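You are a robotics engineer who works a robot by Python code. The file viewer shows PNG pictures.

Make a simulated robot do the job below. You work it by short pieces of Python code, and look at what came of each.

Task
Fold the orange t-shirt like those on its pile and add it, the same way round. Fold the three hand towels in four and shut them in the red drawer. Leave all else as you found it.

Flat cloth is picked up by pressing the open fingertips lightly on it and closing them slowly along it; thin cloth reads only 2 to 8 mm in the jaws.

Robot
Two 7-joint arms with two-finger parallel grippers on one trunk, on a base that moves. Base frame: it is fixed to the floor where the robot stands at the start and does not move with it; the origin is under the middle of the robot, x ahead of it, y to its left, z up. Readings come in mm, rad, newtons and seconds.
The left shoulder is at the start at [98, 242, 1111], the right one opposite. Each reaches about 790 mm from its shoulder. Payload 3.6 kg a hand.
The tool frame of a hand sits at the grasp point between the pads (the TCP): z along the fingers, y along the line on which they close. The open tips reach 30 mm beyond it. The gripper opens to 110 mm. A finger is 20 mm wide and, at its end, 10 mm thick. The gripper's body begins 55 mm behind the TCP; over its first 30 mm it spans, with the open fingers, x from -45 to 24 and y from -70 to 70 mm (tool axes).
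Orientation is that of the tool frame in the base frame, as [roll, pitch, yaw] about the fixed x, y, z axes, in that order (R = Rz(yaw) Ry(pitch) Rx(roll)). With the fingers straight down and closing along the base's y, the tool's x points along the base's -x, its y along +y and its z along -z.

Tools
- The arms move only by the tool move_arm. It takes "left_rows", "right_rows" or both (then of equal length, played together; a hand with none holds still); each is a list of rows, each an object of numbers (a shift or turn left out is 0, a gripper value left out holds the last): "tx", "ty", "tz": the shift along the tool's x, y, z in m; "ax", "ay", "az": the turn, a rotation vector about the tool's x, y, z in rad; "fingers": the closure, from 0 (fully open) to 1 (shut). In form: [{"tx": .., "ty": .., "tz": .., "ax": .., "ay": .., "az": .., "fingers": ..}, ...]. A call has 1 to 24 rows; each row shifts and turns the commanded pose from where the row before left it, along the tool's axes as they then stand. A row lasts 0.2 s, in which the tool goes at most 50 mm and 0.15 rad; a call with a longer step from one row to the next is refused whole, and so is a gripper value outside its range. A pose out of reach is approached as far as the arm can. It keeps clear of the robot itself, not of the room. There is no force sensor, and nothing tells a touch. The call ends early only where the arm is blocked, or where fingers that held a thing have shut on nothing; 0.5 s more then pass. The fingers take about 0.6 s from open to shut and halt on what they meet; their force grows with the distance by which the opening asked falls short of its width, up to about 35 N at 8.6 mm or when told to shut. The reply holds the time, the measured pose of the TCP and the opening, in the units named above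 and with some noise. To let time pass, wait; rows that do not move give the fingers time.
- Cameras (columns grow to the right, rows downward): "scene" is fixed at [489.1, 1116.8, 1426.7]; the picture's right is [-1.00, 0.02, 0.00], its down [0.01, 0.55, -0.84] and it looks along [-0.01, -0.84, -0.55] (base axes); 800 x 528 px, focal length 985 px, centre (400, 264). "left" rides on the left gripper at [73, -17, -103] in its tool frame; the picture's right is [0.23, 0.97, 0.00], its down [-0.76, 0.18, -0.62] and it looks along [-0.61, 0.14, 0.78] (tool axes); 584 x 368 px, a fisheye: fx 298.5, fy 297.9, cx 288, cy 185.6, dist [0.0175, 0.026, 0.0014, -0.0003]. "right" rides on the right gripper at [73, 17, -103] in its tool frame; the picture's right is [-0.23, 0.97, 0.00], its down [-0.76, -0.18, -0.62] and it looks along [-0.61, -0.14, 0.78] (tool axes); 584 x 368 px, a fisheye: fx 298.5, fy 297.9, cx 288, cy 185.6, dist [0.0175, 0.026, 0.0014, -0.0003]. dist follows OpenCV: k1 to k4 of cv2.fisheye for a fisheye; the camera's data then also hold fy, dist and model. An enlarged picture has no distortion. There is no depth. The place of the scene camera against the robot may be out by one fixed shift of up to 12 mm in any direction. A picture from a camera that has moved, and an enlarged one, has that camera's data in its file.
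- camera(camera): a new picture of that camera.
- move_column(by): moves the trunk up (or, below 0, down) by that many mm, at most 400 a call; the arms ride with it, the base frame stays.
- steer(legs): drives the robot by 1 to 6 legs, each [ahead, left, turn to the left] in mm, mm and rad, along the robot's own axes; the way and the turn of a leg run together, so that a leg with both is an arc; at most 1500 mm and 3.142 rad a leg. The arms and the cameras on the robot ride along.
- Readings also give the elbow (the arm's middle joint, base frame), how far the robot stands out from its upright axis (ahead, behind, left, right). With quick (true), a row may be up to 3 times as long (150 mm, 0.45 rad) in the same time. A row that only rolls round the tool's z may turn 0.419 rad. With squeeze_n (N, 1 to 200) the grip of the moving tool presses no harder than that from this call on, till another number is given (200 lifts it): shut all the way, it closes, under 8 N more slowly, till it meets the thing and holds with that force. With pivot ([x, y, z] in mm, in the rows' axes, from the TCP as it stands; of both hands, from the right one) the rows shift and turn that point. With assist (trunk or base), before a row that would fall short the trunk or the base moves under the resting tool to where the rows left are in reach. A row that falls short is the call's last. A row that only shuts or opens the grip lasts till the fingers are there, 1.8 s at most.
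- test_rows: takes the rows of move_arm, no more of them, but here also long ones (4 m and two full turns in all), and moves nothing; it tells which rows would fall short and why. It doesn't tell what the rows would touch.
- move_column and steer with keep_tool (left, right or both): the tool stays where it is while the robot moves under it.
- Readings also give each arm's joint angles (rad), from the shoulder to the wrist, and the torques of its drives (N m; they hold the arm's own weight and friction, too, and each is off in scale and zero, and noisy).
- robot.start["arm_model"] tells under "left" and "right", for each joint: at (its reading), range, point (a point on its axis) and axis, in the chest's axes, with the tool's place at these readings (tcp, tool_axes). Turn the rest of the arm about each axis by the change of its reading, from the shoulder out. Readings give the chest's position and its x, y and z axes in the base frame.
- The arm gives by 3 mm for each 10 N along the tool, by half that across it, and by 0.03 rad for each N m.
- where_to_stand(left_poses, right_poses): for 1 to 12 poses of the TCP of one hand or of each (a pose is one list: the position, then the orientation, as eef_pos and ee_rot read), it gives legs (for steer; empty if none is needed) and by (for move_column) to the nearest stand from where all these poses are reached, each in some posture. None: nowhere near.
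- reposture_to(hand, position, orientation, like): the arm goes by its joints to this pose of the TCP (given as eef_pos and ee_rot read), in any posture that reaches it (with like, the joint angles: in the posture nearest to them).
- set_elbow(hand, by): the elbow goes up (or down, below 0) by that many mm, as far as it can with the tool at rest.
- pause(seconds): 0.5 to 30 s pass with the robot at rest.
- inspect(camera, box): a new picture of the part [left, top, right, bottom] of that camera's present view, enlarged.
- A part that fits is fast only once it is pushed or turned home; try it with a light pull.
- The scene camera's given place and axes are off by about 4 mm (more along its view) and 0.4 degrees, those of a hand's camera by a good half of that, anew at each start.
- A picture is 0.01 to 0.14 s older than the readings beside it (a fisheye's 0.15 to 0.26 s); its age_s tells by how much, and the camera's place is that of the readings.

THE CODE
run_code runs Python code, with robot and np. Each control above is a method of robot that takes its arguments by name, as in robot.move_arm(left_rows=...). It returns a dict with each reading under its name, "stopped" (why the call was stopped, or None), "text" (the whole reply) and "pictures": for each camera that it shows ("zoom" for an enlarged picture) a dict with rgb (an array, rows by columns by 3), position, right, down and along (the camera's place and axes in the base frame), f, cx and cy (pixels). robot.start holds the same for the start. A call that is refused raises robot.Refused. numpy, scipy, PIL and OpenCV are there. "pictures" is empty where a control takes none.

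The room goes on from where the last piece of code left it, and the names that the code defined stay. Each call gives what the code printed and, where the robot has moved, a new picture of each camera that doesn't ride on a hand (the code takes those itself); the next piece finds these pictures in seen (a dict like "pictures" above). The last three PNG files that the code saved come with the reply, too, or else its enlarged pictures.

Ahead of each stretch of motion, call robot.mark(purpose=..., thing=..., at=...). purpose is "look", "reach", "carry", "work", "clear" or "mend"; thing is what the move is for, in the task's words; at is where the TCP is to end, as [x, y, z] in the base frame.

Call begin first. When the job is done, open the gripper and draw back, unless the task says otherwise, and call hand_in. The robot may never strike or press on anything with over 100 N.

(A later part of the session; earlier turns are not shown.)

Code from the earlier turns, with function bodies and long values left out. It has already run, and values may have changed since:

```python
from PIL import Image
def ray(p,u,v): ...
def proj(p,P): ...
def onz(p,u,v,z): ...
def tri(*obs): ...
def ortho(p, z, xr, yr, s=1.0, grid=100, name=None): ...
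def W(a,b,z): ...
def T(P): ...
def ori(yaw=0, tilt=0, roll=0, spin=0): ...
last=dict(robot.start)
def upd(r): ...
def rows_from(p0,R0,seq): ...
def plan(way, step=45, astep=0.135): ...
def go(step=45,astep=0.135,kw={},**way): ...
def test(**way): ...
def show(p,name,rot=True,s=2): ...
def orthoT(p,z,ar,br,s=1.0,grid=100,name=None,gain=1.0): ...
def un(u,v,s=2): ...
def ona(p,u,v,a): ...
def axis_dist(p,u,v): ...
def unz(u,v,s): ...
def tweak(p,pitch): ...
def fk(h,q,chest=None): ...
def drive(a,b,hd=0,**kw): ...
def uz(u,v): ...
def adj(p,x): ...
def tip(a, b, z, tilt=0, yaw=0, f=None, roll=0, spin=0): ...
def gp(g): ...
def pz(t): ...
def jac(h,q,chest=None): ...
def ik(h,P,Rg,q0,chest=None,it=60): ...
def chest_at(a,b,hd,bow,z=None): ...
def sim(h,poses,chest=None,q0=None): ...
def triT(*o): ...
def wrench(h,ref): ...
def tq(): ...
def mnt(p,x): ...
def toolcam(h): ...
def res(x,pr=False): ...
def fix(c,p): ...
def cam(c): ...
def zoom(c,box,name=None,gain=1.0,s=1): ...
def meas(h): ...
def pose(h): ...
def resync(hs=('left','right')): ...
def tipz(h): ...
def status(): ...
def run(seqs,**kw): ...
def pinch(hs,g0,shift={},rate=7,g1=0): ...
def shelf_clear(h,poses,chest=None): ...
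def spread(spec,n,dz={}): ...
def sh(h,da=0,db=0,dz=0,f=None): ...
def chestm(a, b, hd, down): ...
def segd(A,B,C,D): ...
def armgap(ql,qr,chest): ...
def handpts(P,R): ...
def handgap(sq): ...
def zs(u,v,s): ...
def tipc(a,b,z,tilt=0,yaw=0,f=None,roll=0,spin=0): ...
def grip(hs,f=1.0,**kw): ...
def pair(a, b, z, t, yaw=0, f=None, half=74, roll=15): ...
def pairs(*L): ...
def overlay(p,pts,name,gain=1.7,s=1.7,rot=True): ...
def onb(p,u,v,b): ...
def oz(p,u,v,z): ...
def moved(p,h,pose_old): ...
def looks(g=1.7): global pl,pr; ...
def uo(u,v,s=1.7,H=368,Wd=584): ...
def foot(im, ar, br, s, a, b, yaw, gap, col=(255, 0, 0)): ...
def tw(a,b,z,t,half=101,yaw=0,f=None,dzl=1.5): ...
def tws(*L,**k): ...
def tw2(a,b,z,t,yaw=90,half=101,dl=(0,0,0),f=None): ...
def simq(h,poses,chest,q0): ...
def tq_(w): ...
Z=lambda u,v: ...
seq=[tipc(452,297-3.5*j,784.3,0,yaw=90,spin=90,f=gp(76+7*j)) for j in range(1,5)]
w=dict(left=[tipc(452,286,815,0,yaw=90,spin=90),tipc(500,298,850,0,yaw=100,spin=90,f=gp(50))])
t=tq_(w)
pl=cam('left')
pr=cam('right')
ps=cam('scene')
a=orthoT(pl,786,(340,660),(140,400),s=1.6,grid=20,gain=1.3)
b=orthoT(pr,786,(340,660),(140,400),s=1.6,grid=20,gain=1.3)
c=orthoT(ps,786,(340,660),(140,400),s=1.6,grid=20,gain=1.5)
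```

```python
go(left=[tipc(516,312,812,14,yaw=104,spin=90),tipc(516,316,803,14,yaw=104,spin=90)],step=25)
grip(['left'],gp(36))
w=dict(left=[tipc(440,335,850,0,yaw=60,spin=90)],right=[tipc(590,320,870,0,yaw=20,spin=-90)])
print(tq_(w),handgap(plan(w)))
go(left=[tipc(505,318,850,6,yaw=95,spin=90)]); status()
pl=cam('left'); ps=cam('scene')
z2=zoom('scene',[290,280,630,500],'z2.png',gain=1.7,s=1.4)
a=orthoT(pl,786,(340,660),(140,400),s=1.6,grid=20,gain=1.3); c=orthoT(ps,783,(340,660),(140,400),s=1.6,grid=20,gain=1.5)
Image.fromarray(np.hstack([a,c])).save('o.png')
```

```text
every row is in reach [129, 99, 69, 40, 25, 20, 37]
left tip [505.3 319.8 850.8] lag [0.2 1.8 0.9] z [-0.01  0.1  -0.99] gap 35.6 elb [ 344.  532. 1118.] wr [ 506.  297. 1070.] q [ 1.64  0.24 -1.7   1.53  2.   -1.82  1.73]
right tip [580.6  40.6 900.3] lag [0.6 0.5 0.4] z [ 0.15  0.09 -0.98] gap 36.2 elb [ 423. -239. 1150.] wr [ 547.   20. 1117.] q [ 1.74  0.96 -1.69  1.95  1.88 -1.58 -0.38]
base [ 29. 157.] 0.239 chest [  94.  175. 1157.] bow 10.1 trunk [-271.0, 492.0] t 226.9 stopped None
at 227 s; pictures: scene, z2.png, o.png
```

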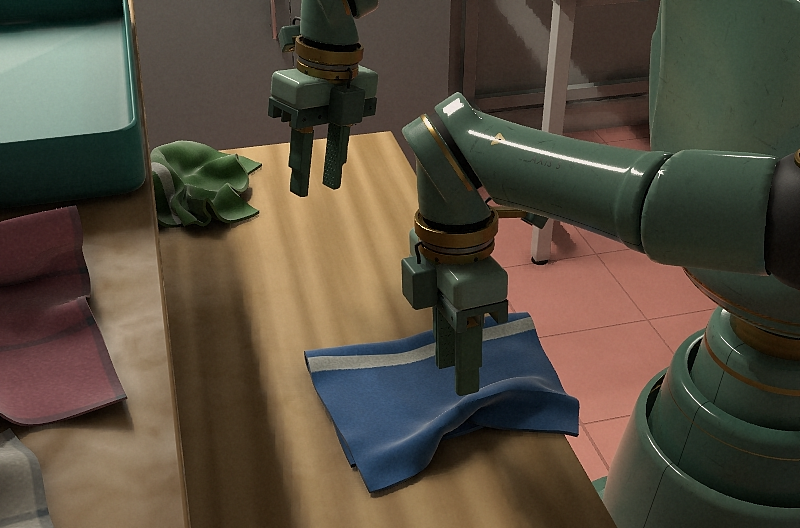

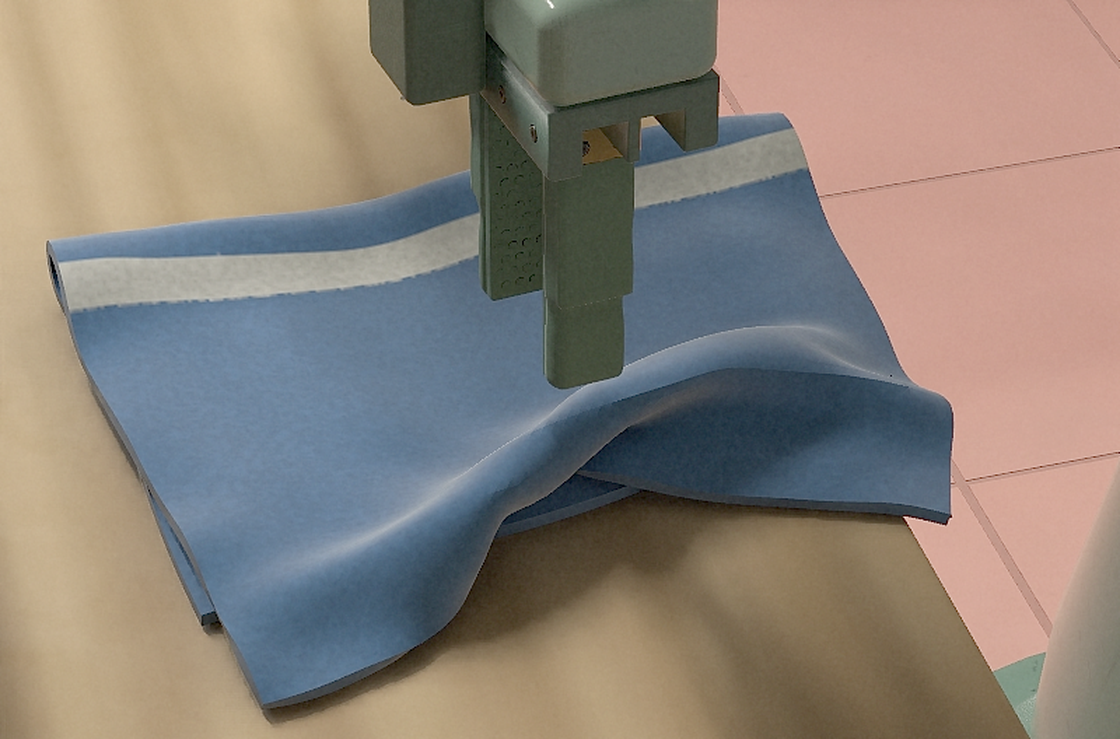

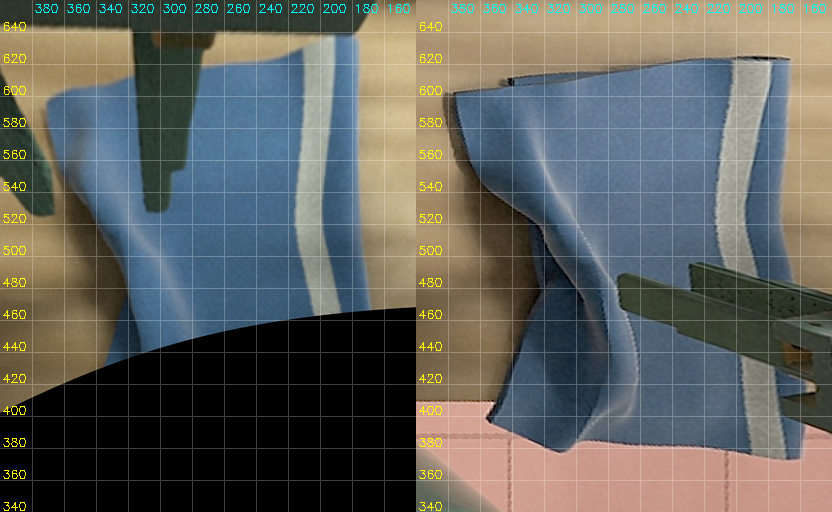

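```python
robot.mark(purpose='mend',thing='blue hand towel',at=W(426,335,830).tolist())
drive(55,195,14); resync()
L=[tipc(450,345,855,0,yaw=45,spin=90,f=gp(40)),tipc(424,337,835,0,yaw=-20,spin=90)]
Rr=[tipc(600,200,880,4,yaw=22,spin=-90,f=gp(38)),tipc(581,361,835,0,yaw=10,spin=-90)]
w=dict(left=L,right=Rr); t=tq_(w); sq=plan(w); print(t,handgap(sq),shelf_clear('right',sq['right']))
ql=sim('left',L); qr=sim('right',Rr); print(armgap(ql,qr,None))
if 'every row' in t and min(handgap(sq))>14:
    go(**w); status(); looks(1.4)
    ar=(360,640); br=(270,400)
    a=orthoT(pl,781,ar,br,s=3,grid=20,gain=1.3); b=orthoT(pr,781,ar,br,s=3,grid=20,gain=1.3)
    foot(a,ar,br,3,424,337,-20,40); foot(b,ar,br,3,581,361,10,38)
    Image.fromarray(np.hstack([a,b])).save('o.png')
```

```text
every row is in reach [136, 127, 114, 110, 95, 90, 96, 85, 68, 58, 28, 12, 33, 6, 28, 21] (164, 0)
left [450. 345. 885.] err 0 worst 0 q [ 1.54  0.39 -1.6   1.91  1.95 -1.86  1.09] elb [ 342.  613. 1092.] wr [ 450.  345. 1075.] d 394.0
left [424. 337. 865.] err 0 worst 0 q [ 1.38  0.39 -1.52  1.99  1.89 -1.99  0.07] elb [ 329.  611. 1049.] wr [ 424.  337. 1055.] d 377.0
right [598. 199. 910.] err 0 worst 0 q [ 1.75  0.54 -1.74  1.68  1.98 -1.63 -0.08] elb [ 504.  -79. 1149.] wr [ 586.  194. 1099.] d 445.0
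right [581. 361. 865.] err 0 worst 0 q [ 1.64 -0.02 -1.76  1.06  2.06 -1.62  0.08] elb [ 488.   94. 1116.] wr [ 581.  361. 1055.] d 547.0
[[142, 159], [142, 159]]
at 228 s; pictures: scene
```

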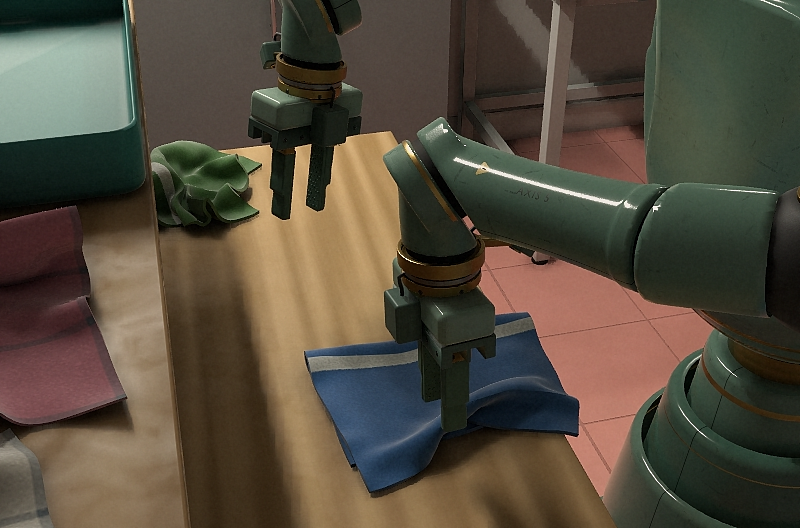

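```python
L=[tipc(440,340,855,0,yaw=25,spin=90,f=gp(40)),tipc(420,337,845,0,yaw=-20,spin=90),tipc(422,337,835,0,yaw=-26,spin=90)]
Rr=[tipc(625,215,880,4,yaw=18,spin=-90,f=gp(38)),tipc(612,335,855,2,yaw=4,spin=-90),tipc(582,359,835,0,yaw=0,spin=-90)]
w=dict(left=L,right=Rr); t=tq_(w); sq=plan(w); print(t,handgap(sq),shelf_clear('right',sq['right']))
if 'every row' in t and min(handgap(sq))>17:
    go(**w); status(); looks(1.4)
    ar=(360,640); br=(270,400)
    a=orthoT(pl,781,ar,br,s=3,grid=20,gain=1.3); b=orthoT(pr,781,ar,br,s=3,grid=20,gain=1.3)
    foot(a,ar,br,3,422,337,-26,40); foot(b,ar,br,3,582,359,0,38)
    Image.fromarray(np.hstack([a,b])).save('o.png')
```

```text
every row is in reach [139, 134, 124, 121, 111, 106, 109, 114, 106, 96, 65, 40, 37, 47, 40, 55, 18] (140, 0)
left tip [421.7 337.  834.3] lag [-0.3 -0.  -0.7] z [-0.  0. -1.] gap 39.8 elb [ 327.  611. 1045.] wr [ 421.  336. 1055.] q [ 1.37  0.39 -1.5   2.    1.89 -2.01 -0.02]
right tip [581.2 358.8 835. ] lag [-1.  -0.3  0. ] z [ 0.  0. -1.] gap 39.1 elb [ 489.   90. 1117.] wr [ 580.  358. 1055.] q [ 1.65 -0.01 -1.76  1.08  2.05 -1.61  0.26]
base [ 56. 197.] 0.247 chest [ 119.  214. 1157.] bow 10.2 trunk [-270.0, 493.0] t 232.2 stopped None
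at 232 s; pictures: scene, l.png, r.png, o.png
```

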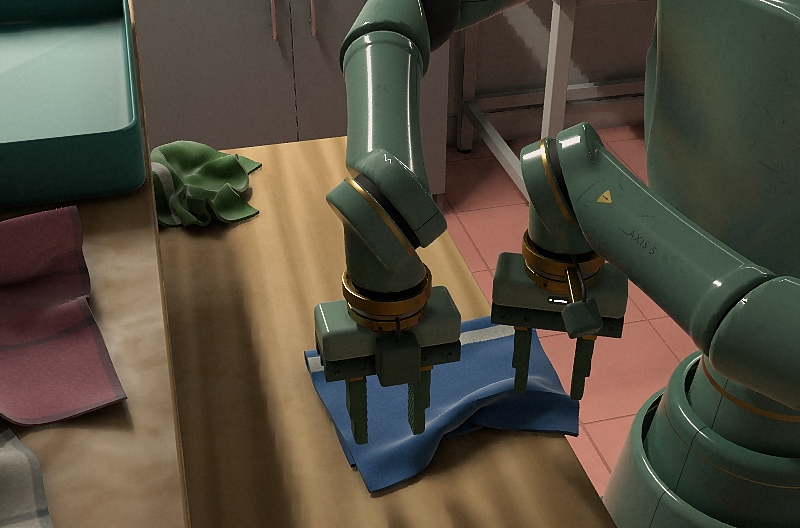

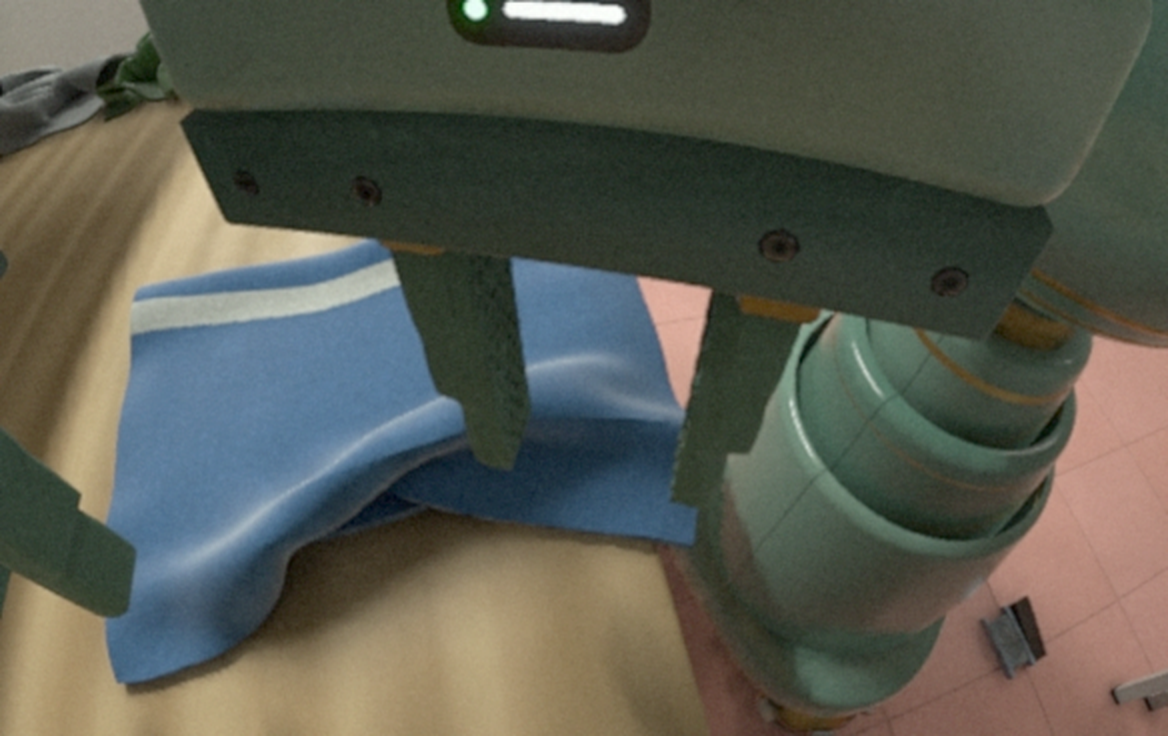

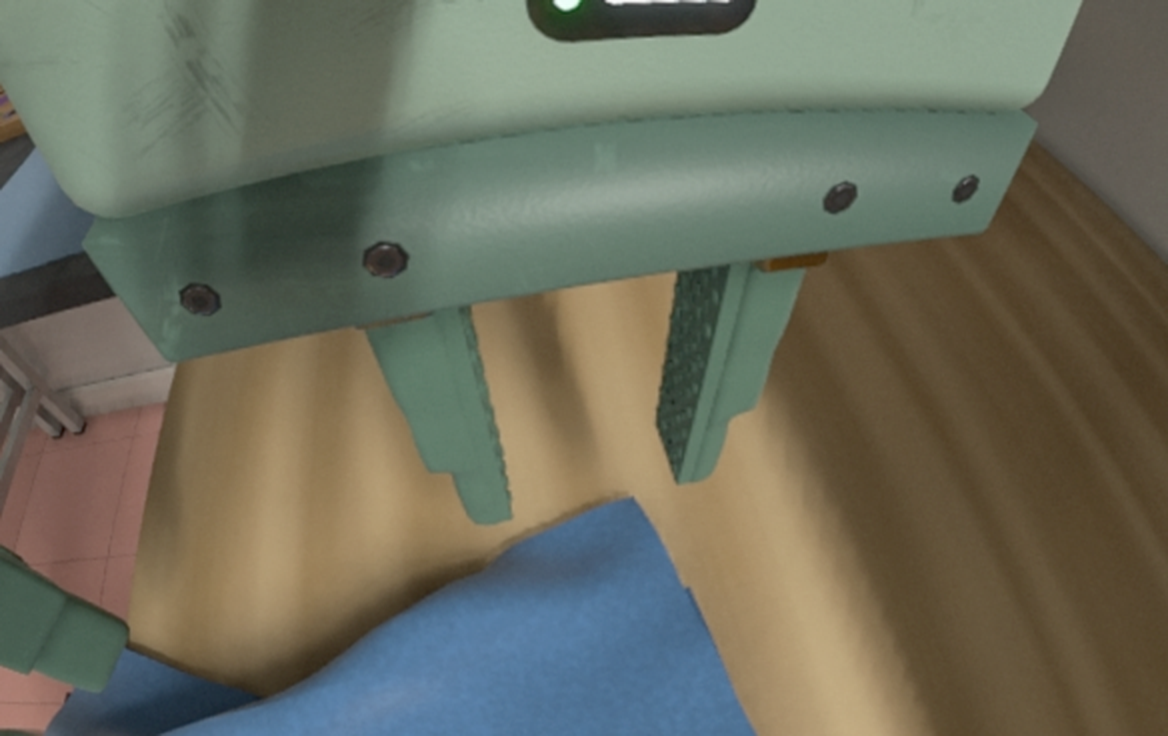

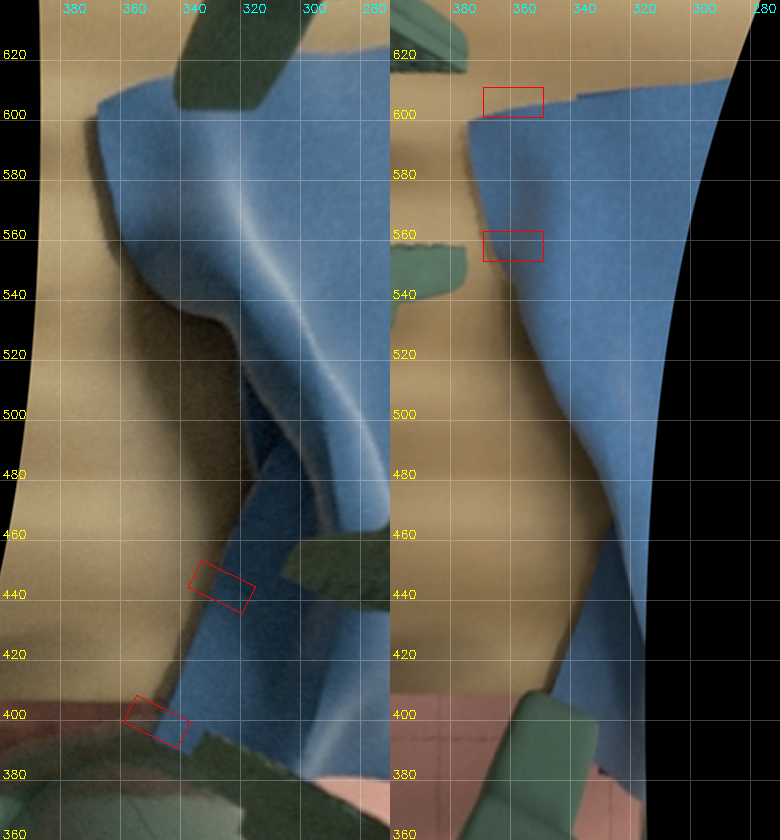

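```python
def pinchseq(c,yaw,z,g0,spin,shift=(0,0),N=5,tilt=0):
    s=[tipc(c[0]+shift[0]*j/N,c[1]+shift[1]*j/N,z,tilt,yaw=yaw,spin=spin,f=gp(g0*(1-j/N))) for j in range(1,N+1)]
    return s
L=[tipc(434,325,800,0,yaw=-22,spin=90,f=gp(36)),tipc(434,324,779.5,0,yaw=-22,spin=90)]
Rr=[tipc(580,358,800,0,yaw=-2,spin=-90,f=gp(36)),tipc(579,357,778,0,yaw=-2,spin=-90)]
w=dict(left=L,right=Rr); t=tq_(w); sq=plan(w,[36,11]); print(t,handgap(sq))
```

```text
every row is in reach [14, 15, 15, 15, 16]
at 232 s; pictures: scene
```

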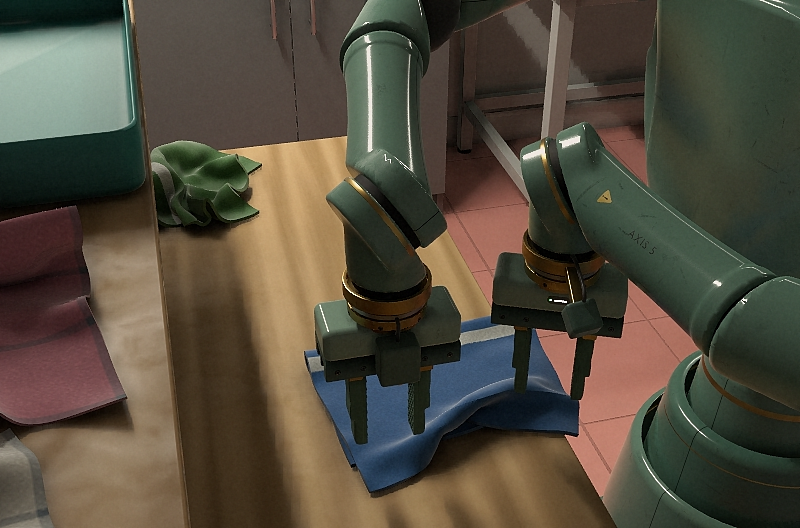

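```python
go(**w,step=[36,11]); status()
run({'left':pinchseq((434,324),-22,779.5,36,90,(6,-2)),'right':pinchseq((579,357),-2,778,36,-90,(6,0))}); grip(['left','right']); status()
zl=zoom('left',[200,50,380,200],'zl.png',gain=1.6,s=1.3)
zr=zoom('right',[200,30,380,180],'zr.png',gain=1.4,s=1.3)
z2=zoom('scene',[290,280,630,500],'z2.png',gain=1.7,s=1.4)
```

```text
left tip [433.6 323.6 785.4] lag [-0.7 -0.1  5.9] z [ 0.01 -0.01 -1.  ] gap 35.5 elb [ 321.  593. 1011.] wr [ 431.  325. 1006.] q [ 1.25  0.34 -1.52  1.87  1.71 -1.93 -0.06]
right tip [577.7 356.3 781.1] lag [-1.4 -0.7  3.1] z [ 0. -0. -1.] gap 36.2 elb [ 481.   98. 1088.] wr [ 577.  356. 1001.] q [ 1.56 -0.04 -1.82  1.    1.97 -1.51  0.22]
base [ 56. 197.] 0.247 chest [ 118.  214. 1157.] bow 10.1 trunk [-270.0, 493.0] t 233.6 stopped None
left tip [440.2 321.7 785.5] lag [-0.1 -0.2  6. ] z [ 0.01 -0.   -1.  ] gap 4.9 elb [ 324.  588. 1012.] wr [ 438.  322. 1006.] q [ 1.26  0.32 -1.52  1.84  1.72 -1.93 -0.07]
right tip [579.9 356.9 782.1] lag [-4.9  0.1  4.2] z [-0.01 -0.01 -1.  ] gap 4.7 elb [ 480.  102. 1086.] wr [ 582.  358. 1002.] q [ 1.55 -0.05 -1.81  0.96  1.99 -1.52  0.2 ]
base [ 56. 197.] 0.247 chest [ 117.  214. 1157.] bow 10.1 trunk [-270.0, 493.0] t 235.1 stopped None
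at 235 s; pictures: scene, zl.png, zr.png, z2.png
```

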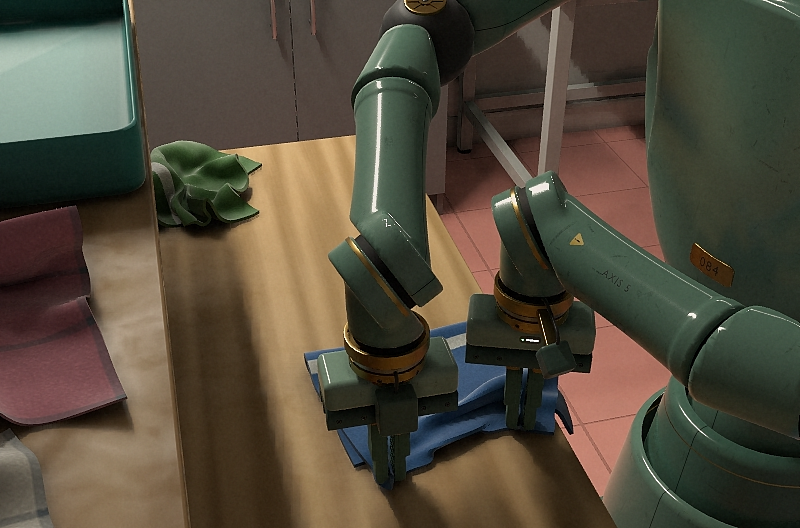

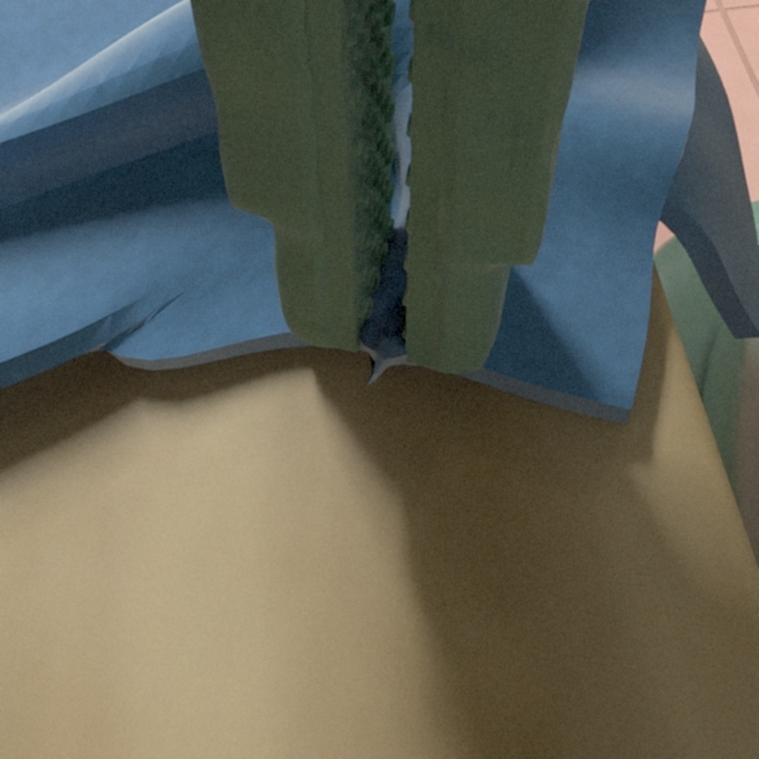

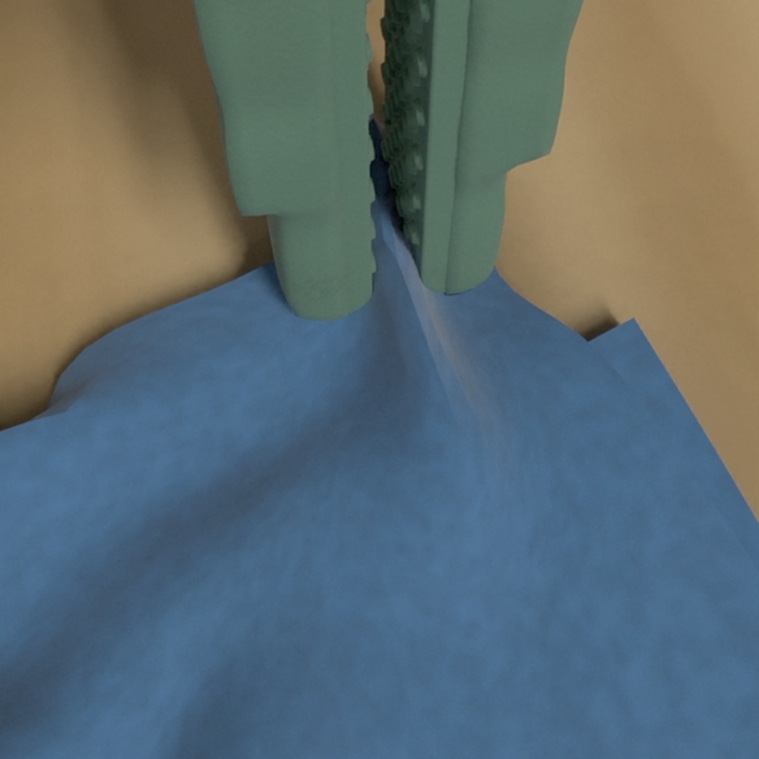

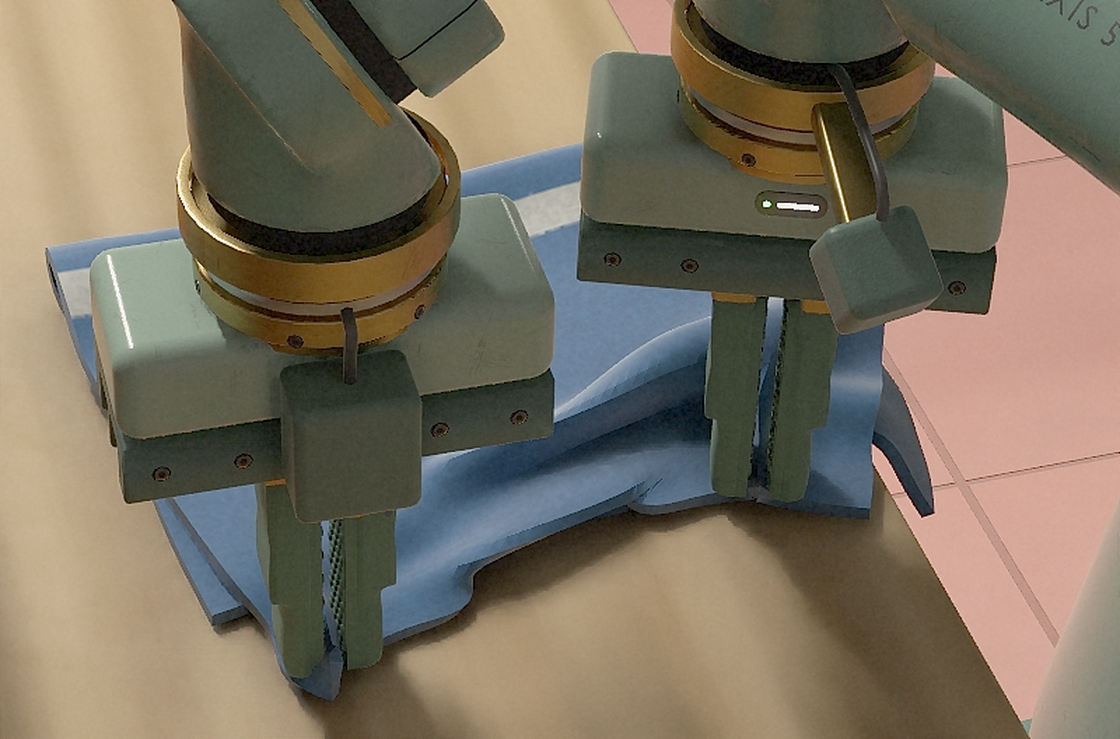

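```python
robot.mark(purpose='mend',thing='blue hand towel',at=W(436,212,925).tolist())
L=[tipc(437,312,820,3,yaw=-20,spin=90),tipc(436,265,885,7,yaw=-12,spin=90),tipc(437,208,928,10,yaw=-6,spin=90)]
Rr=[tipc(586,340,818,0,yaw=-2,spin=-90),tipc(589,285,883,-2,yaw=0,spin=-90),tipc(594,220,926,-4,yaw=0,spin=-90)]
w=dict(left=L,right=Rr); t=tq_(w); sq=plan(w,40); print(t,handgap(sq))
if 'every row' in t:
    go(**w,step=40); status(); looks(1.4); ps=cam('scene')
    z2=zoom('scene',[280,200,640,500],'z2.png',gain=1.7,s=1.4)
```

```text
every row is in reach [13, 12, 15, 21, 29, 38, 48]
left tip [439.  208.5 927.2] lag [ 1.7  0.5 -0.8] z [ 0.18 -0.02 -0.98] gap 4.7 elb [ 386.  500. 1122.] wr [ 398.  212. 1144.] q [ 1.64  0.   -1.52  1.88  1.98 -2.03  0.62]
right tip [591.4 219.9 925.8] lag [-2.5 -0.1 -0.2] z [-0.07 -0.   -1.  ] gap 4.3 elb [ 506.  -49. 1182.] wr [ 607.  220. 1146.] q [ 1.86  0.44 -1.76  1.53  2.29 -1.75  0.27]
base [ 56. 197.] 0.247 chest [ 119.  214. 1157.] bow 10.1 trunk [-270.0, 493.0] t 237.0 stopped None
at 238 s; pictures: scene, l.png, r.png, z2.png
```

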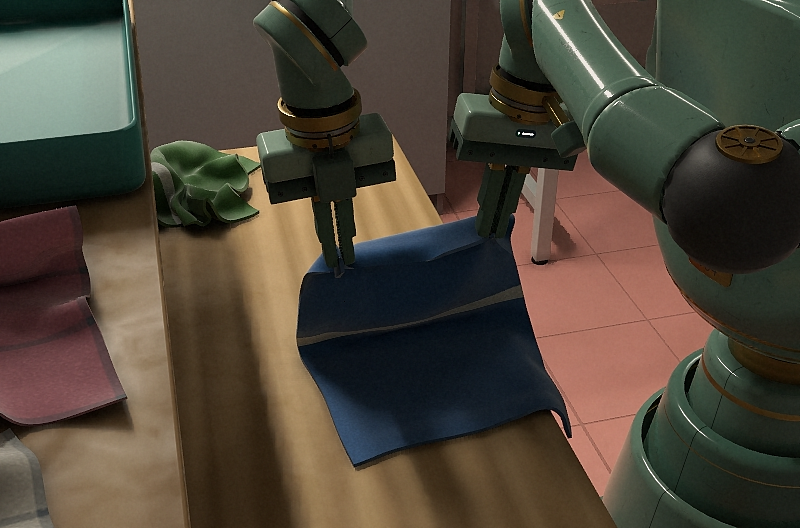

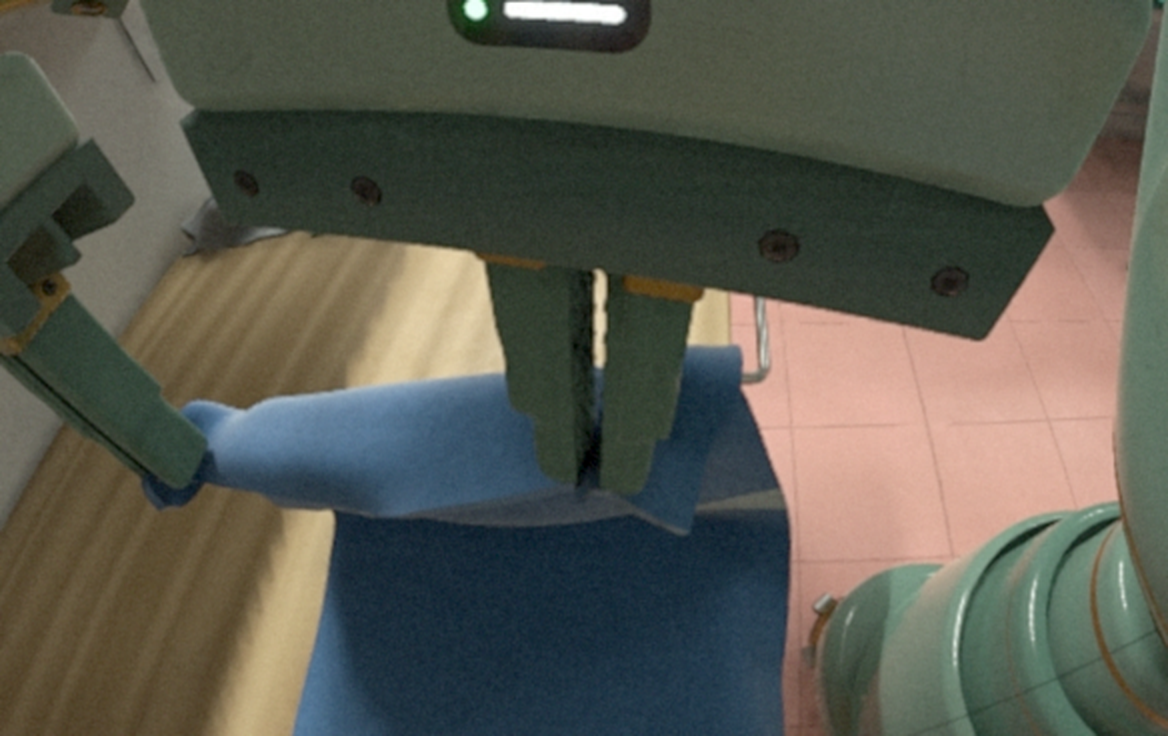

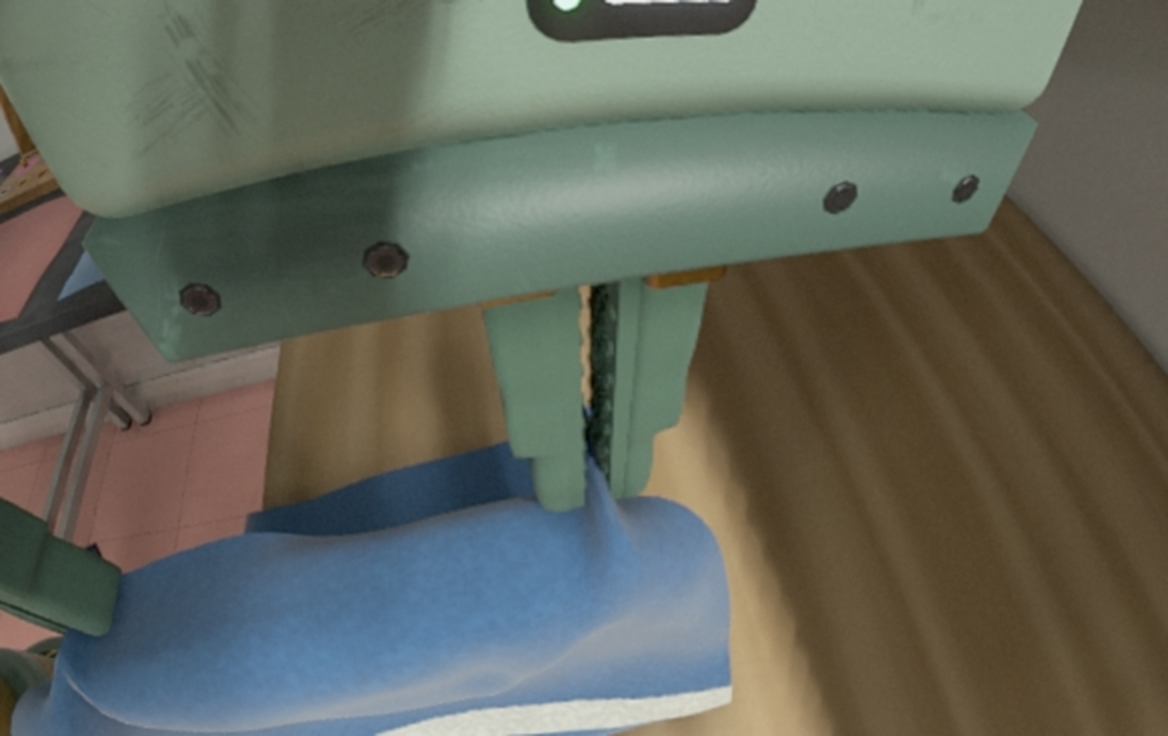

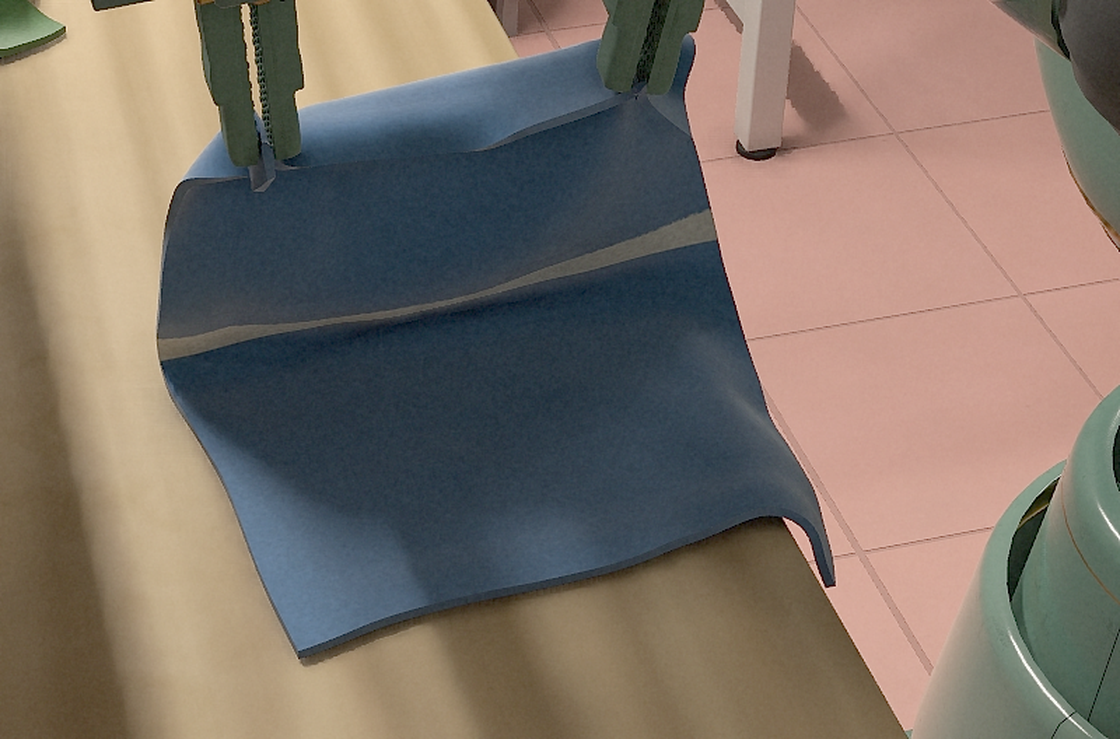

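```python
print('tail far',oz(z2,*Z(298,652),781),'mid',oz(z2,*Z(600,568),781),'edge',oz(z2,*Z(775,512),781), 'right cam edge',oz(pr,*un(262,512),781),oz(pr,*un(510,443),781))
print('stripe far',triT((pr,*un(730,693)),(z2,*Z(159,350))),'near',triT((pl,*un(783,500)),(z2,*Z(714,225))))
print('near top corner',triT((pl,*un(690,534)),(z2,*Z(690,135))),'far top corner',triT((pl,*un(163,508)),(z2,*Z(260,190))))
print('far side',oz(z2,*Z(228,497),781),oz(z2,*Z(176,405),783))
```

```text
tail far [608. 338. 781.] mid [486. 324. 781.] edge [410. 311. 781.] right cam edge [407. 314. 781.] [559. 324. 781.]
stripe far (array([629.2, 167.8, 796.4]), [0.5, 0.5]) near (array([382.5, 165.3, 815.3]), [0.7, 0.7])
near top corner (array([418.7, 219.2, 901.5]), [1.4, 1.4]) far top corner (array([597.6, 237.6, 919.8]), [1.4, 1.4])
far side [617. 248. 781.] [627. 189. 783.]
at 238 s; pictures: none, as the robot has not moved
```

```python
L=[tipc(436,245,885,10,yaw=0,spin=90),tipc(431,285,835,9,yaw=4,spin=90),tipc(429,301,799,8,yaw=5,spin=90)]
Rr=[tipc(589,263,883,-4,yaw=4,spin=-90),tipc(583,304,832,-4,yaw=7,spin=-90),tipc(581,320,795,-4,yaw=7,spin=-90)]
w=dict(left=L,right=Rr); t=tq_(w); sq=plan(w,34); print(t,handgap(sq))
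if 'every row' in t:
    robot.mark(purpose='work',thing='blue hand towel',at=W(429,301,799).tolist())
    go(**w,step=[34,34,22]); status(); looks(1.4); ps=cam('scene')
    z2=zoom('scene',[290,280,630,500],'z2.png',gain=1.7,s=1.4)
```

```text
every row is in reach [49, 47, 44, 41, 40, 40]
left tip [429.2 300.7 798. ] lag [ 0.  -0.2 -1. ] z [ 0.14  0.01 -0.99] gap 4.3 elb [ 338.  581. 1031.] wr [ 397.  298. 1016.] q [ 1.35  0.29 -1.64  1.98  1.6  -1.89  0.58]
right tip [579.8 319.  794.8] lag [-1.2 -1.1 -0.1] z [-0.07 -0.01 -1.  ] gap 4.3 elb [ 494.   60. 1092.] wr [ 595.  320. 1015.] q [ 1.57  0.09 -1.76  1.12  2.04 -1.59  0.07]
base [ 56. 197.] 0.247 chest [ 119.  214. 1157.] bow 10.2 trunk [-270.0, 493.0] t 240.2 stopped None
at 240 s; pictures: scene, l.png, r.png, z2.png
```

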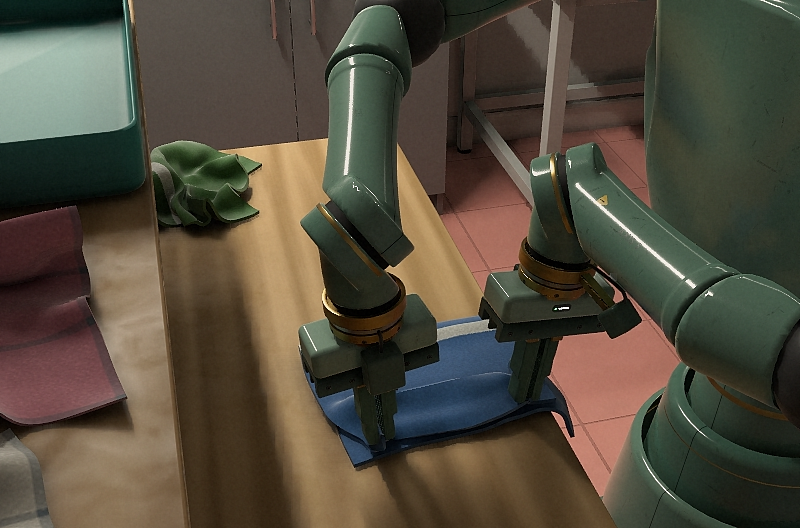

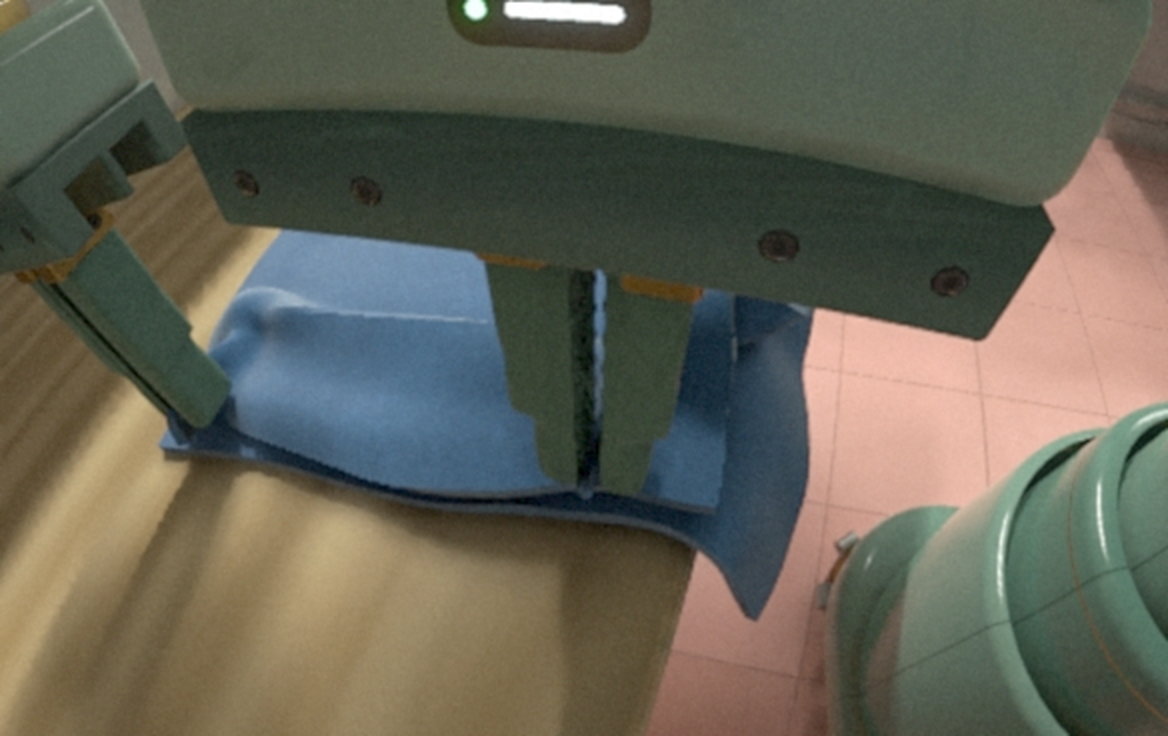

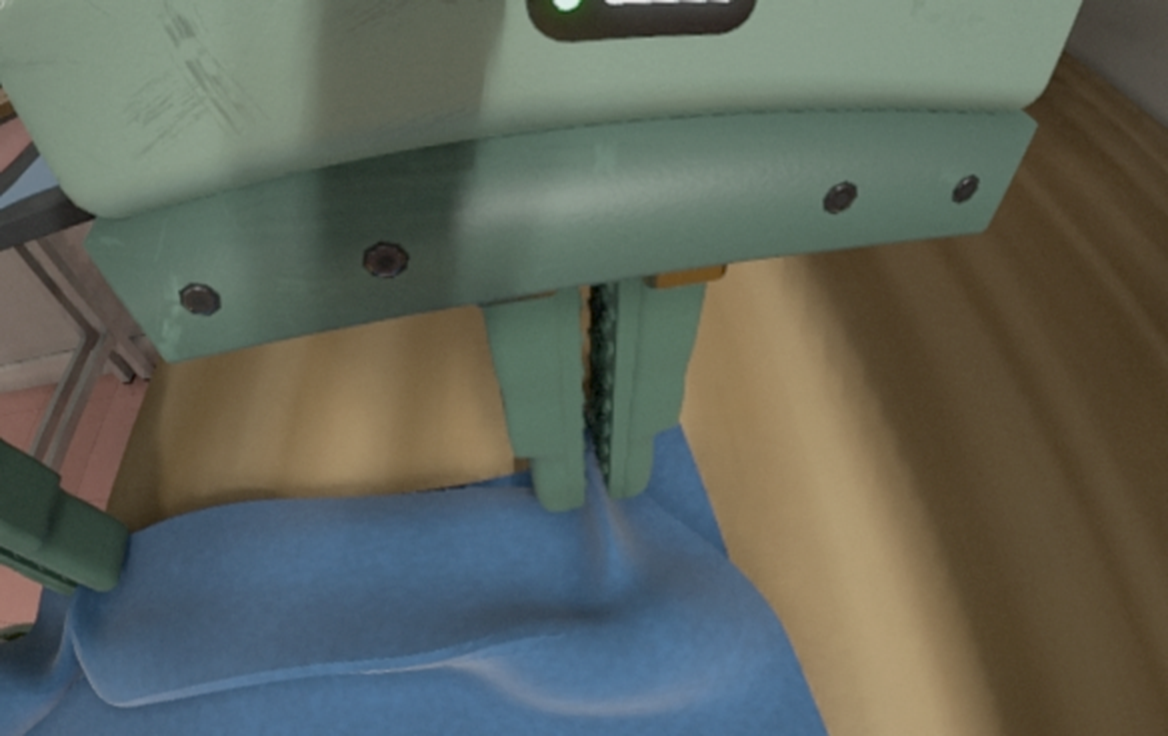

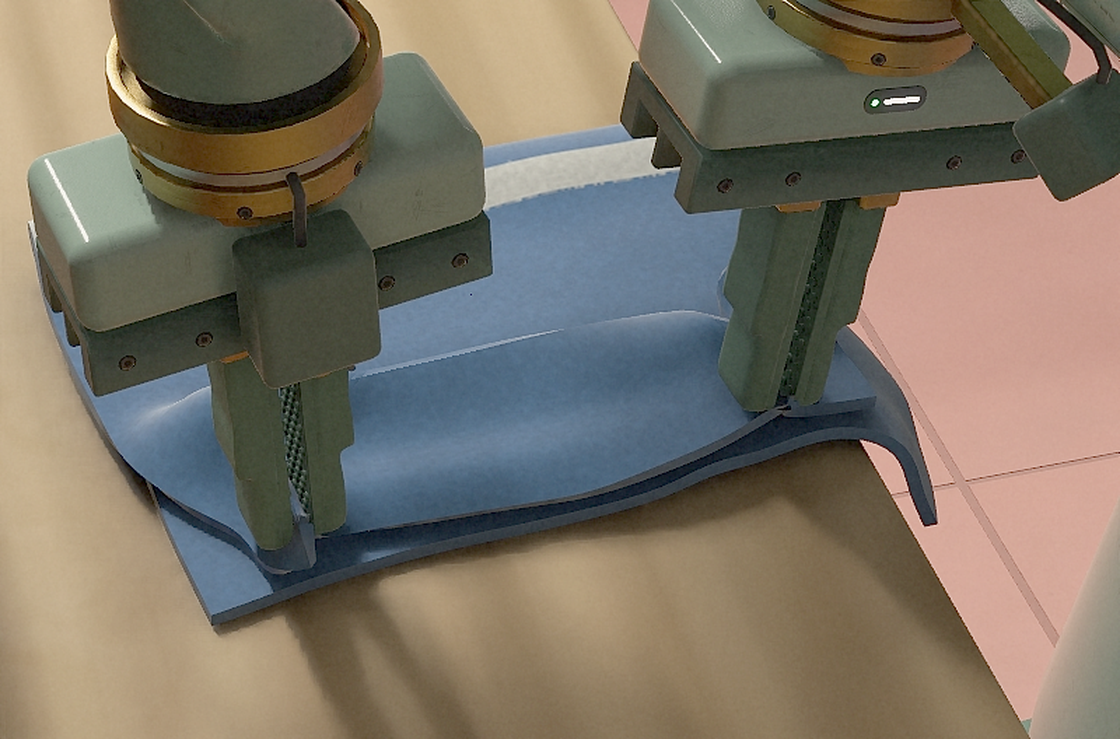

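```python
z3=zoom('scene',[290,320,370,440],'z3.png',gain=1.7,s=1.4)
z4=zoom('scene',[430,290,590,420],'z4.png',gain=1.7,s=1.4)
zl=zoom('left',[130,60,300,230],'zl.png',gain=1.6,s=1.3)
for z in (790,795,800): print(z,'stripe front',oz(z2,*Z(560,187),z),'back',oz(z2,*Z(560,147),z),'fold sil',oz(z2,*Z(560,132),z))
```

```text
790 stripe front [460. 190. 790.] back [454. 169. 790.] fold sil [452. 161. 790.]
795 stripe front [463. 196. 795.] back [456. 176. 795.] fold sil [454. 168. 795.]
800 stripe front [465. 202. 800.] back [458. 182. 800.] fold sil [456. 174. 800.]
at 240 s; pictures: z3.png, z4.png, zl.png
```

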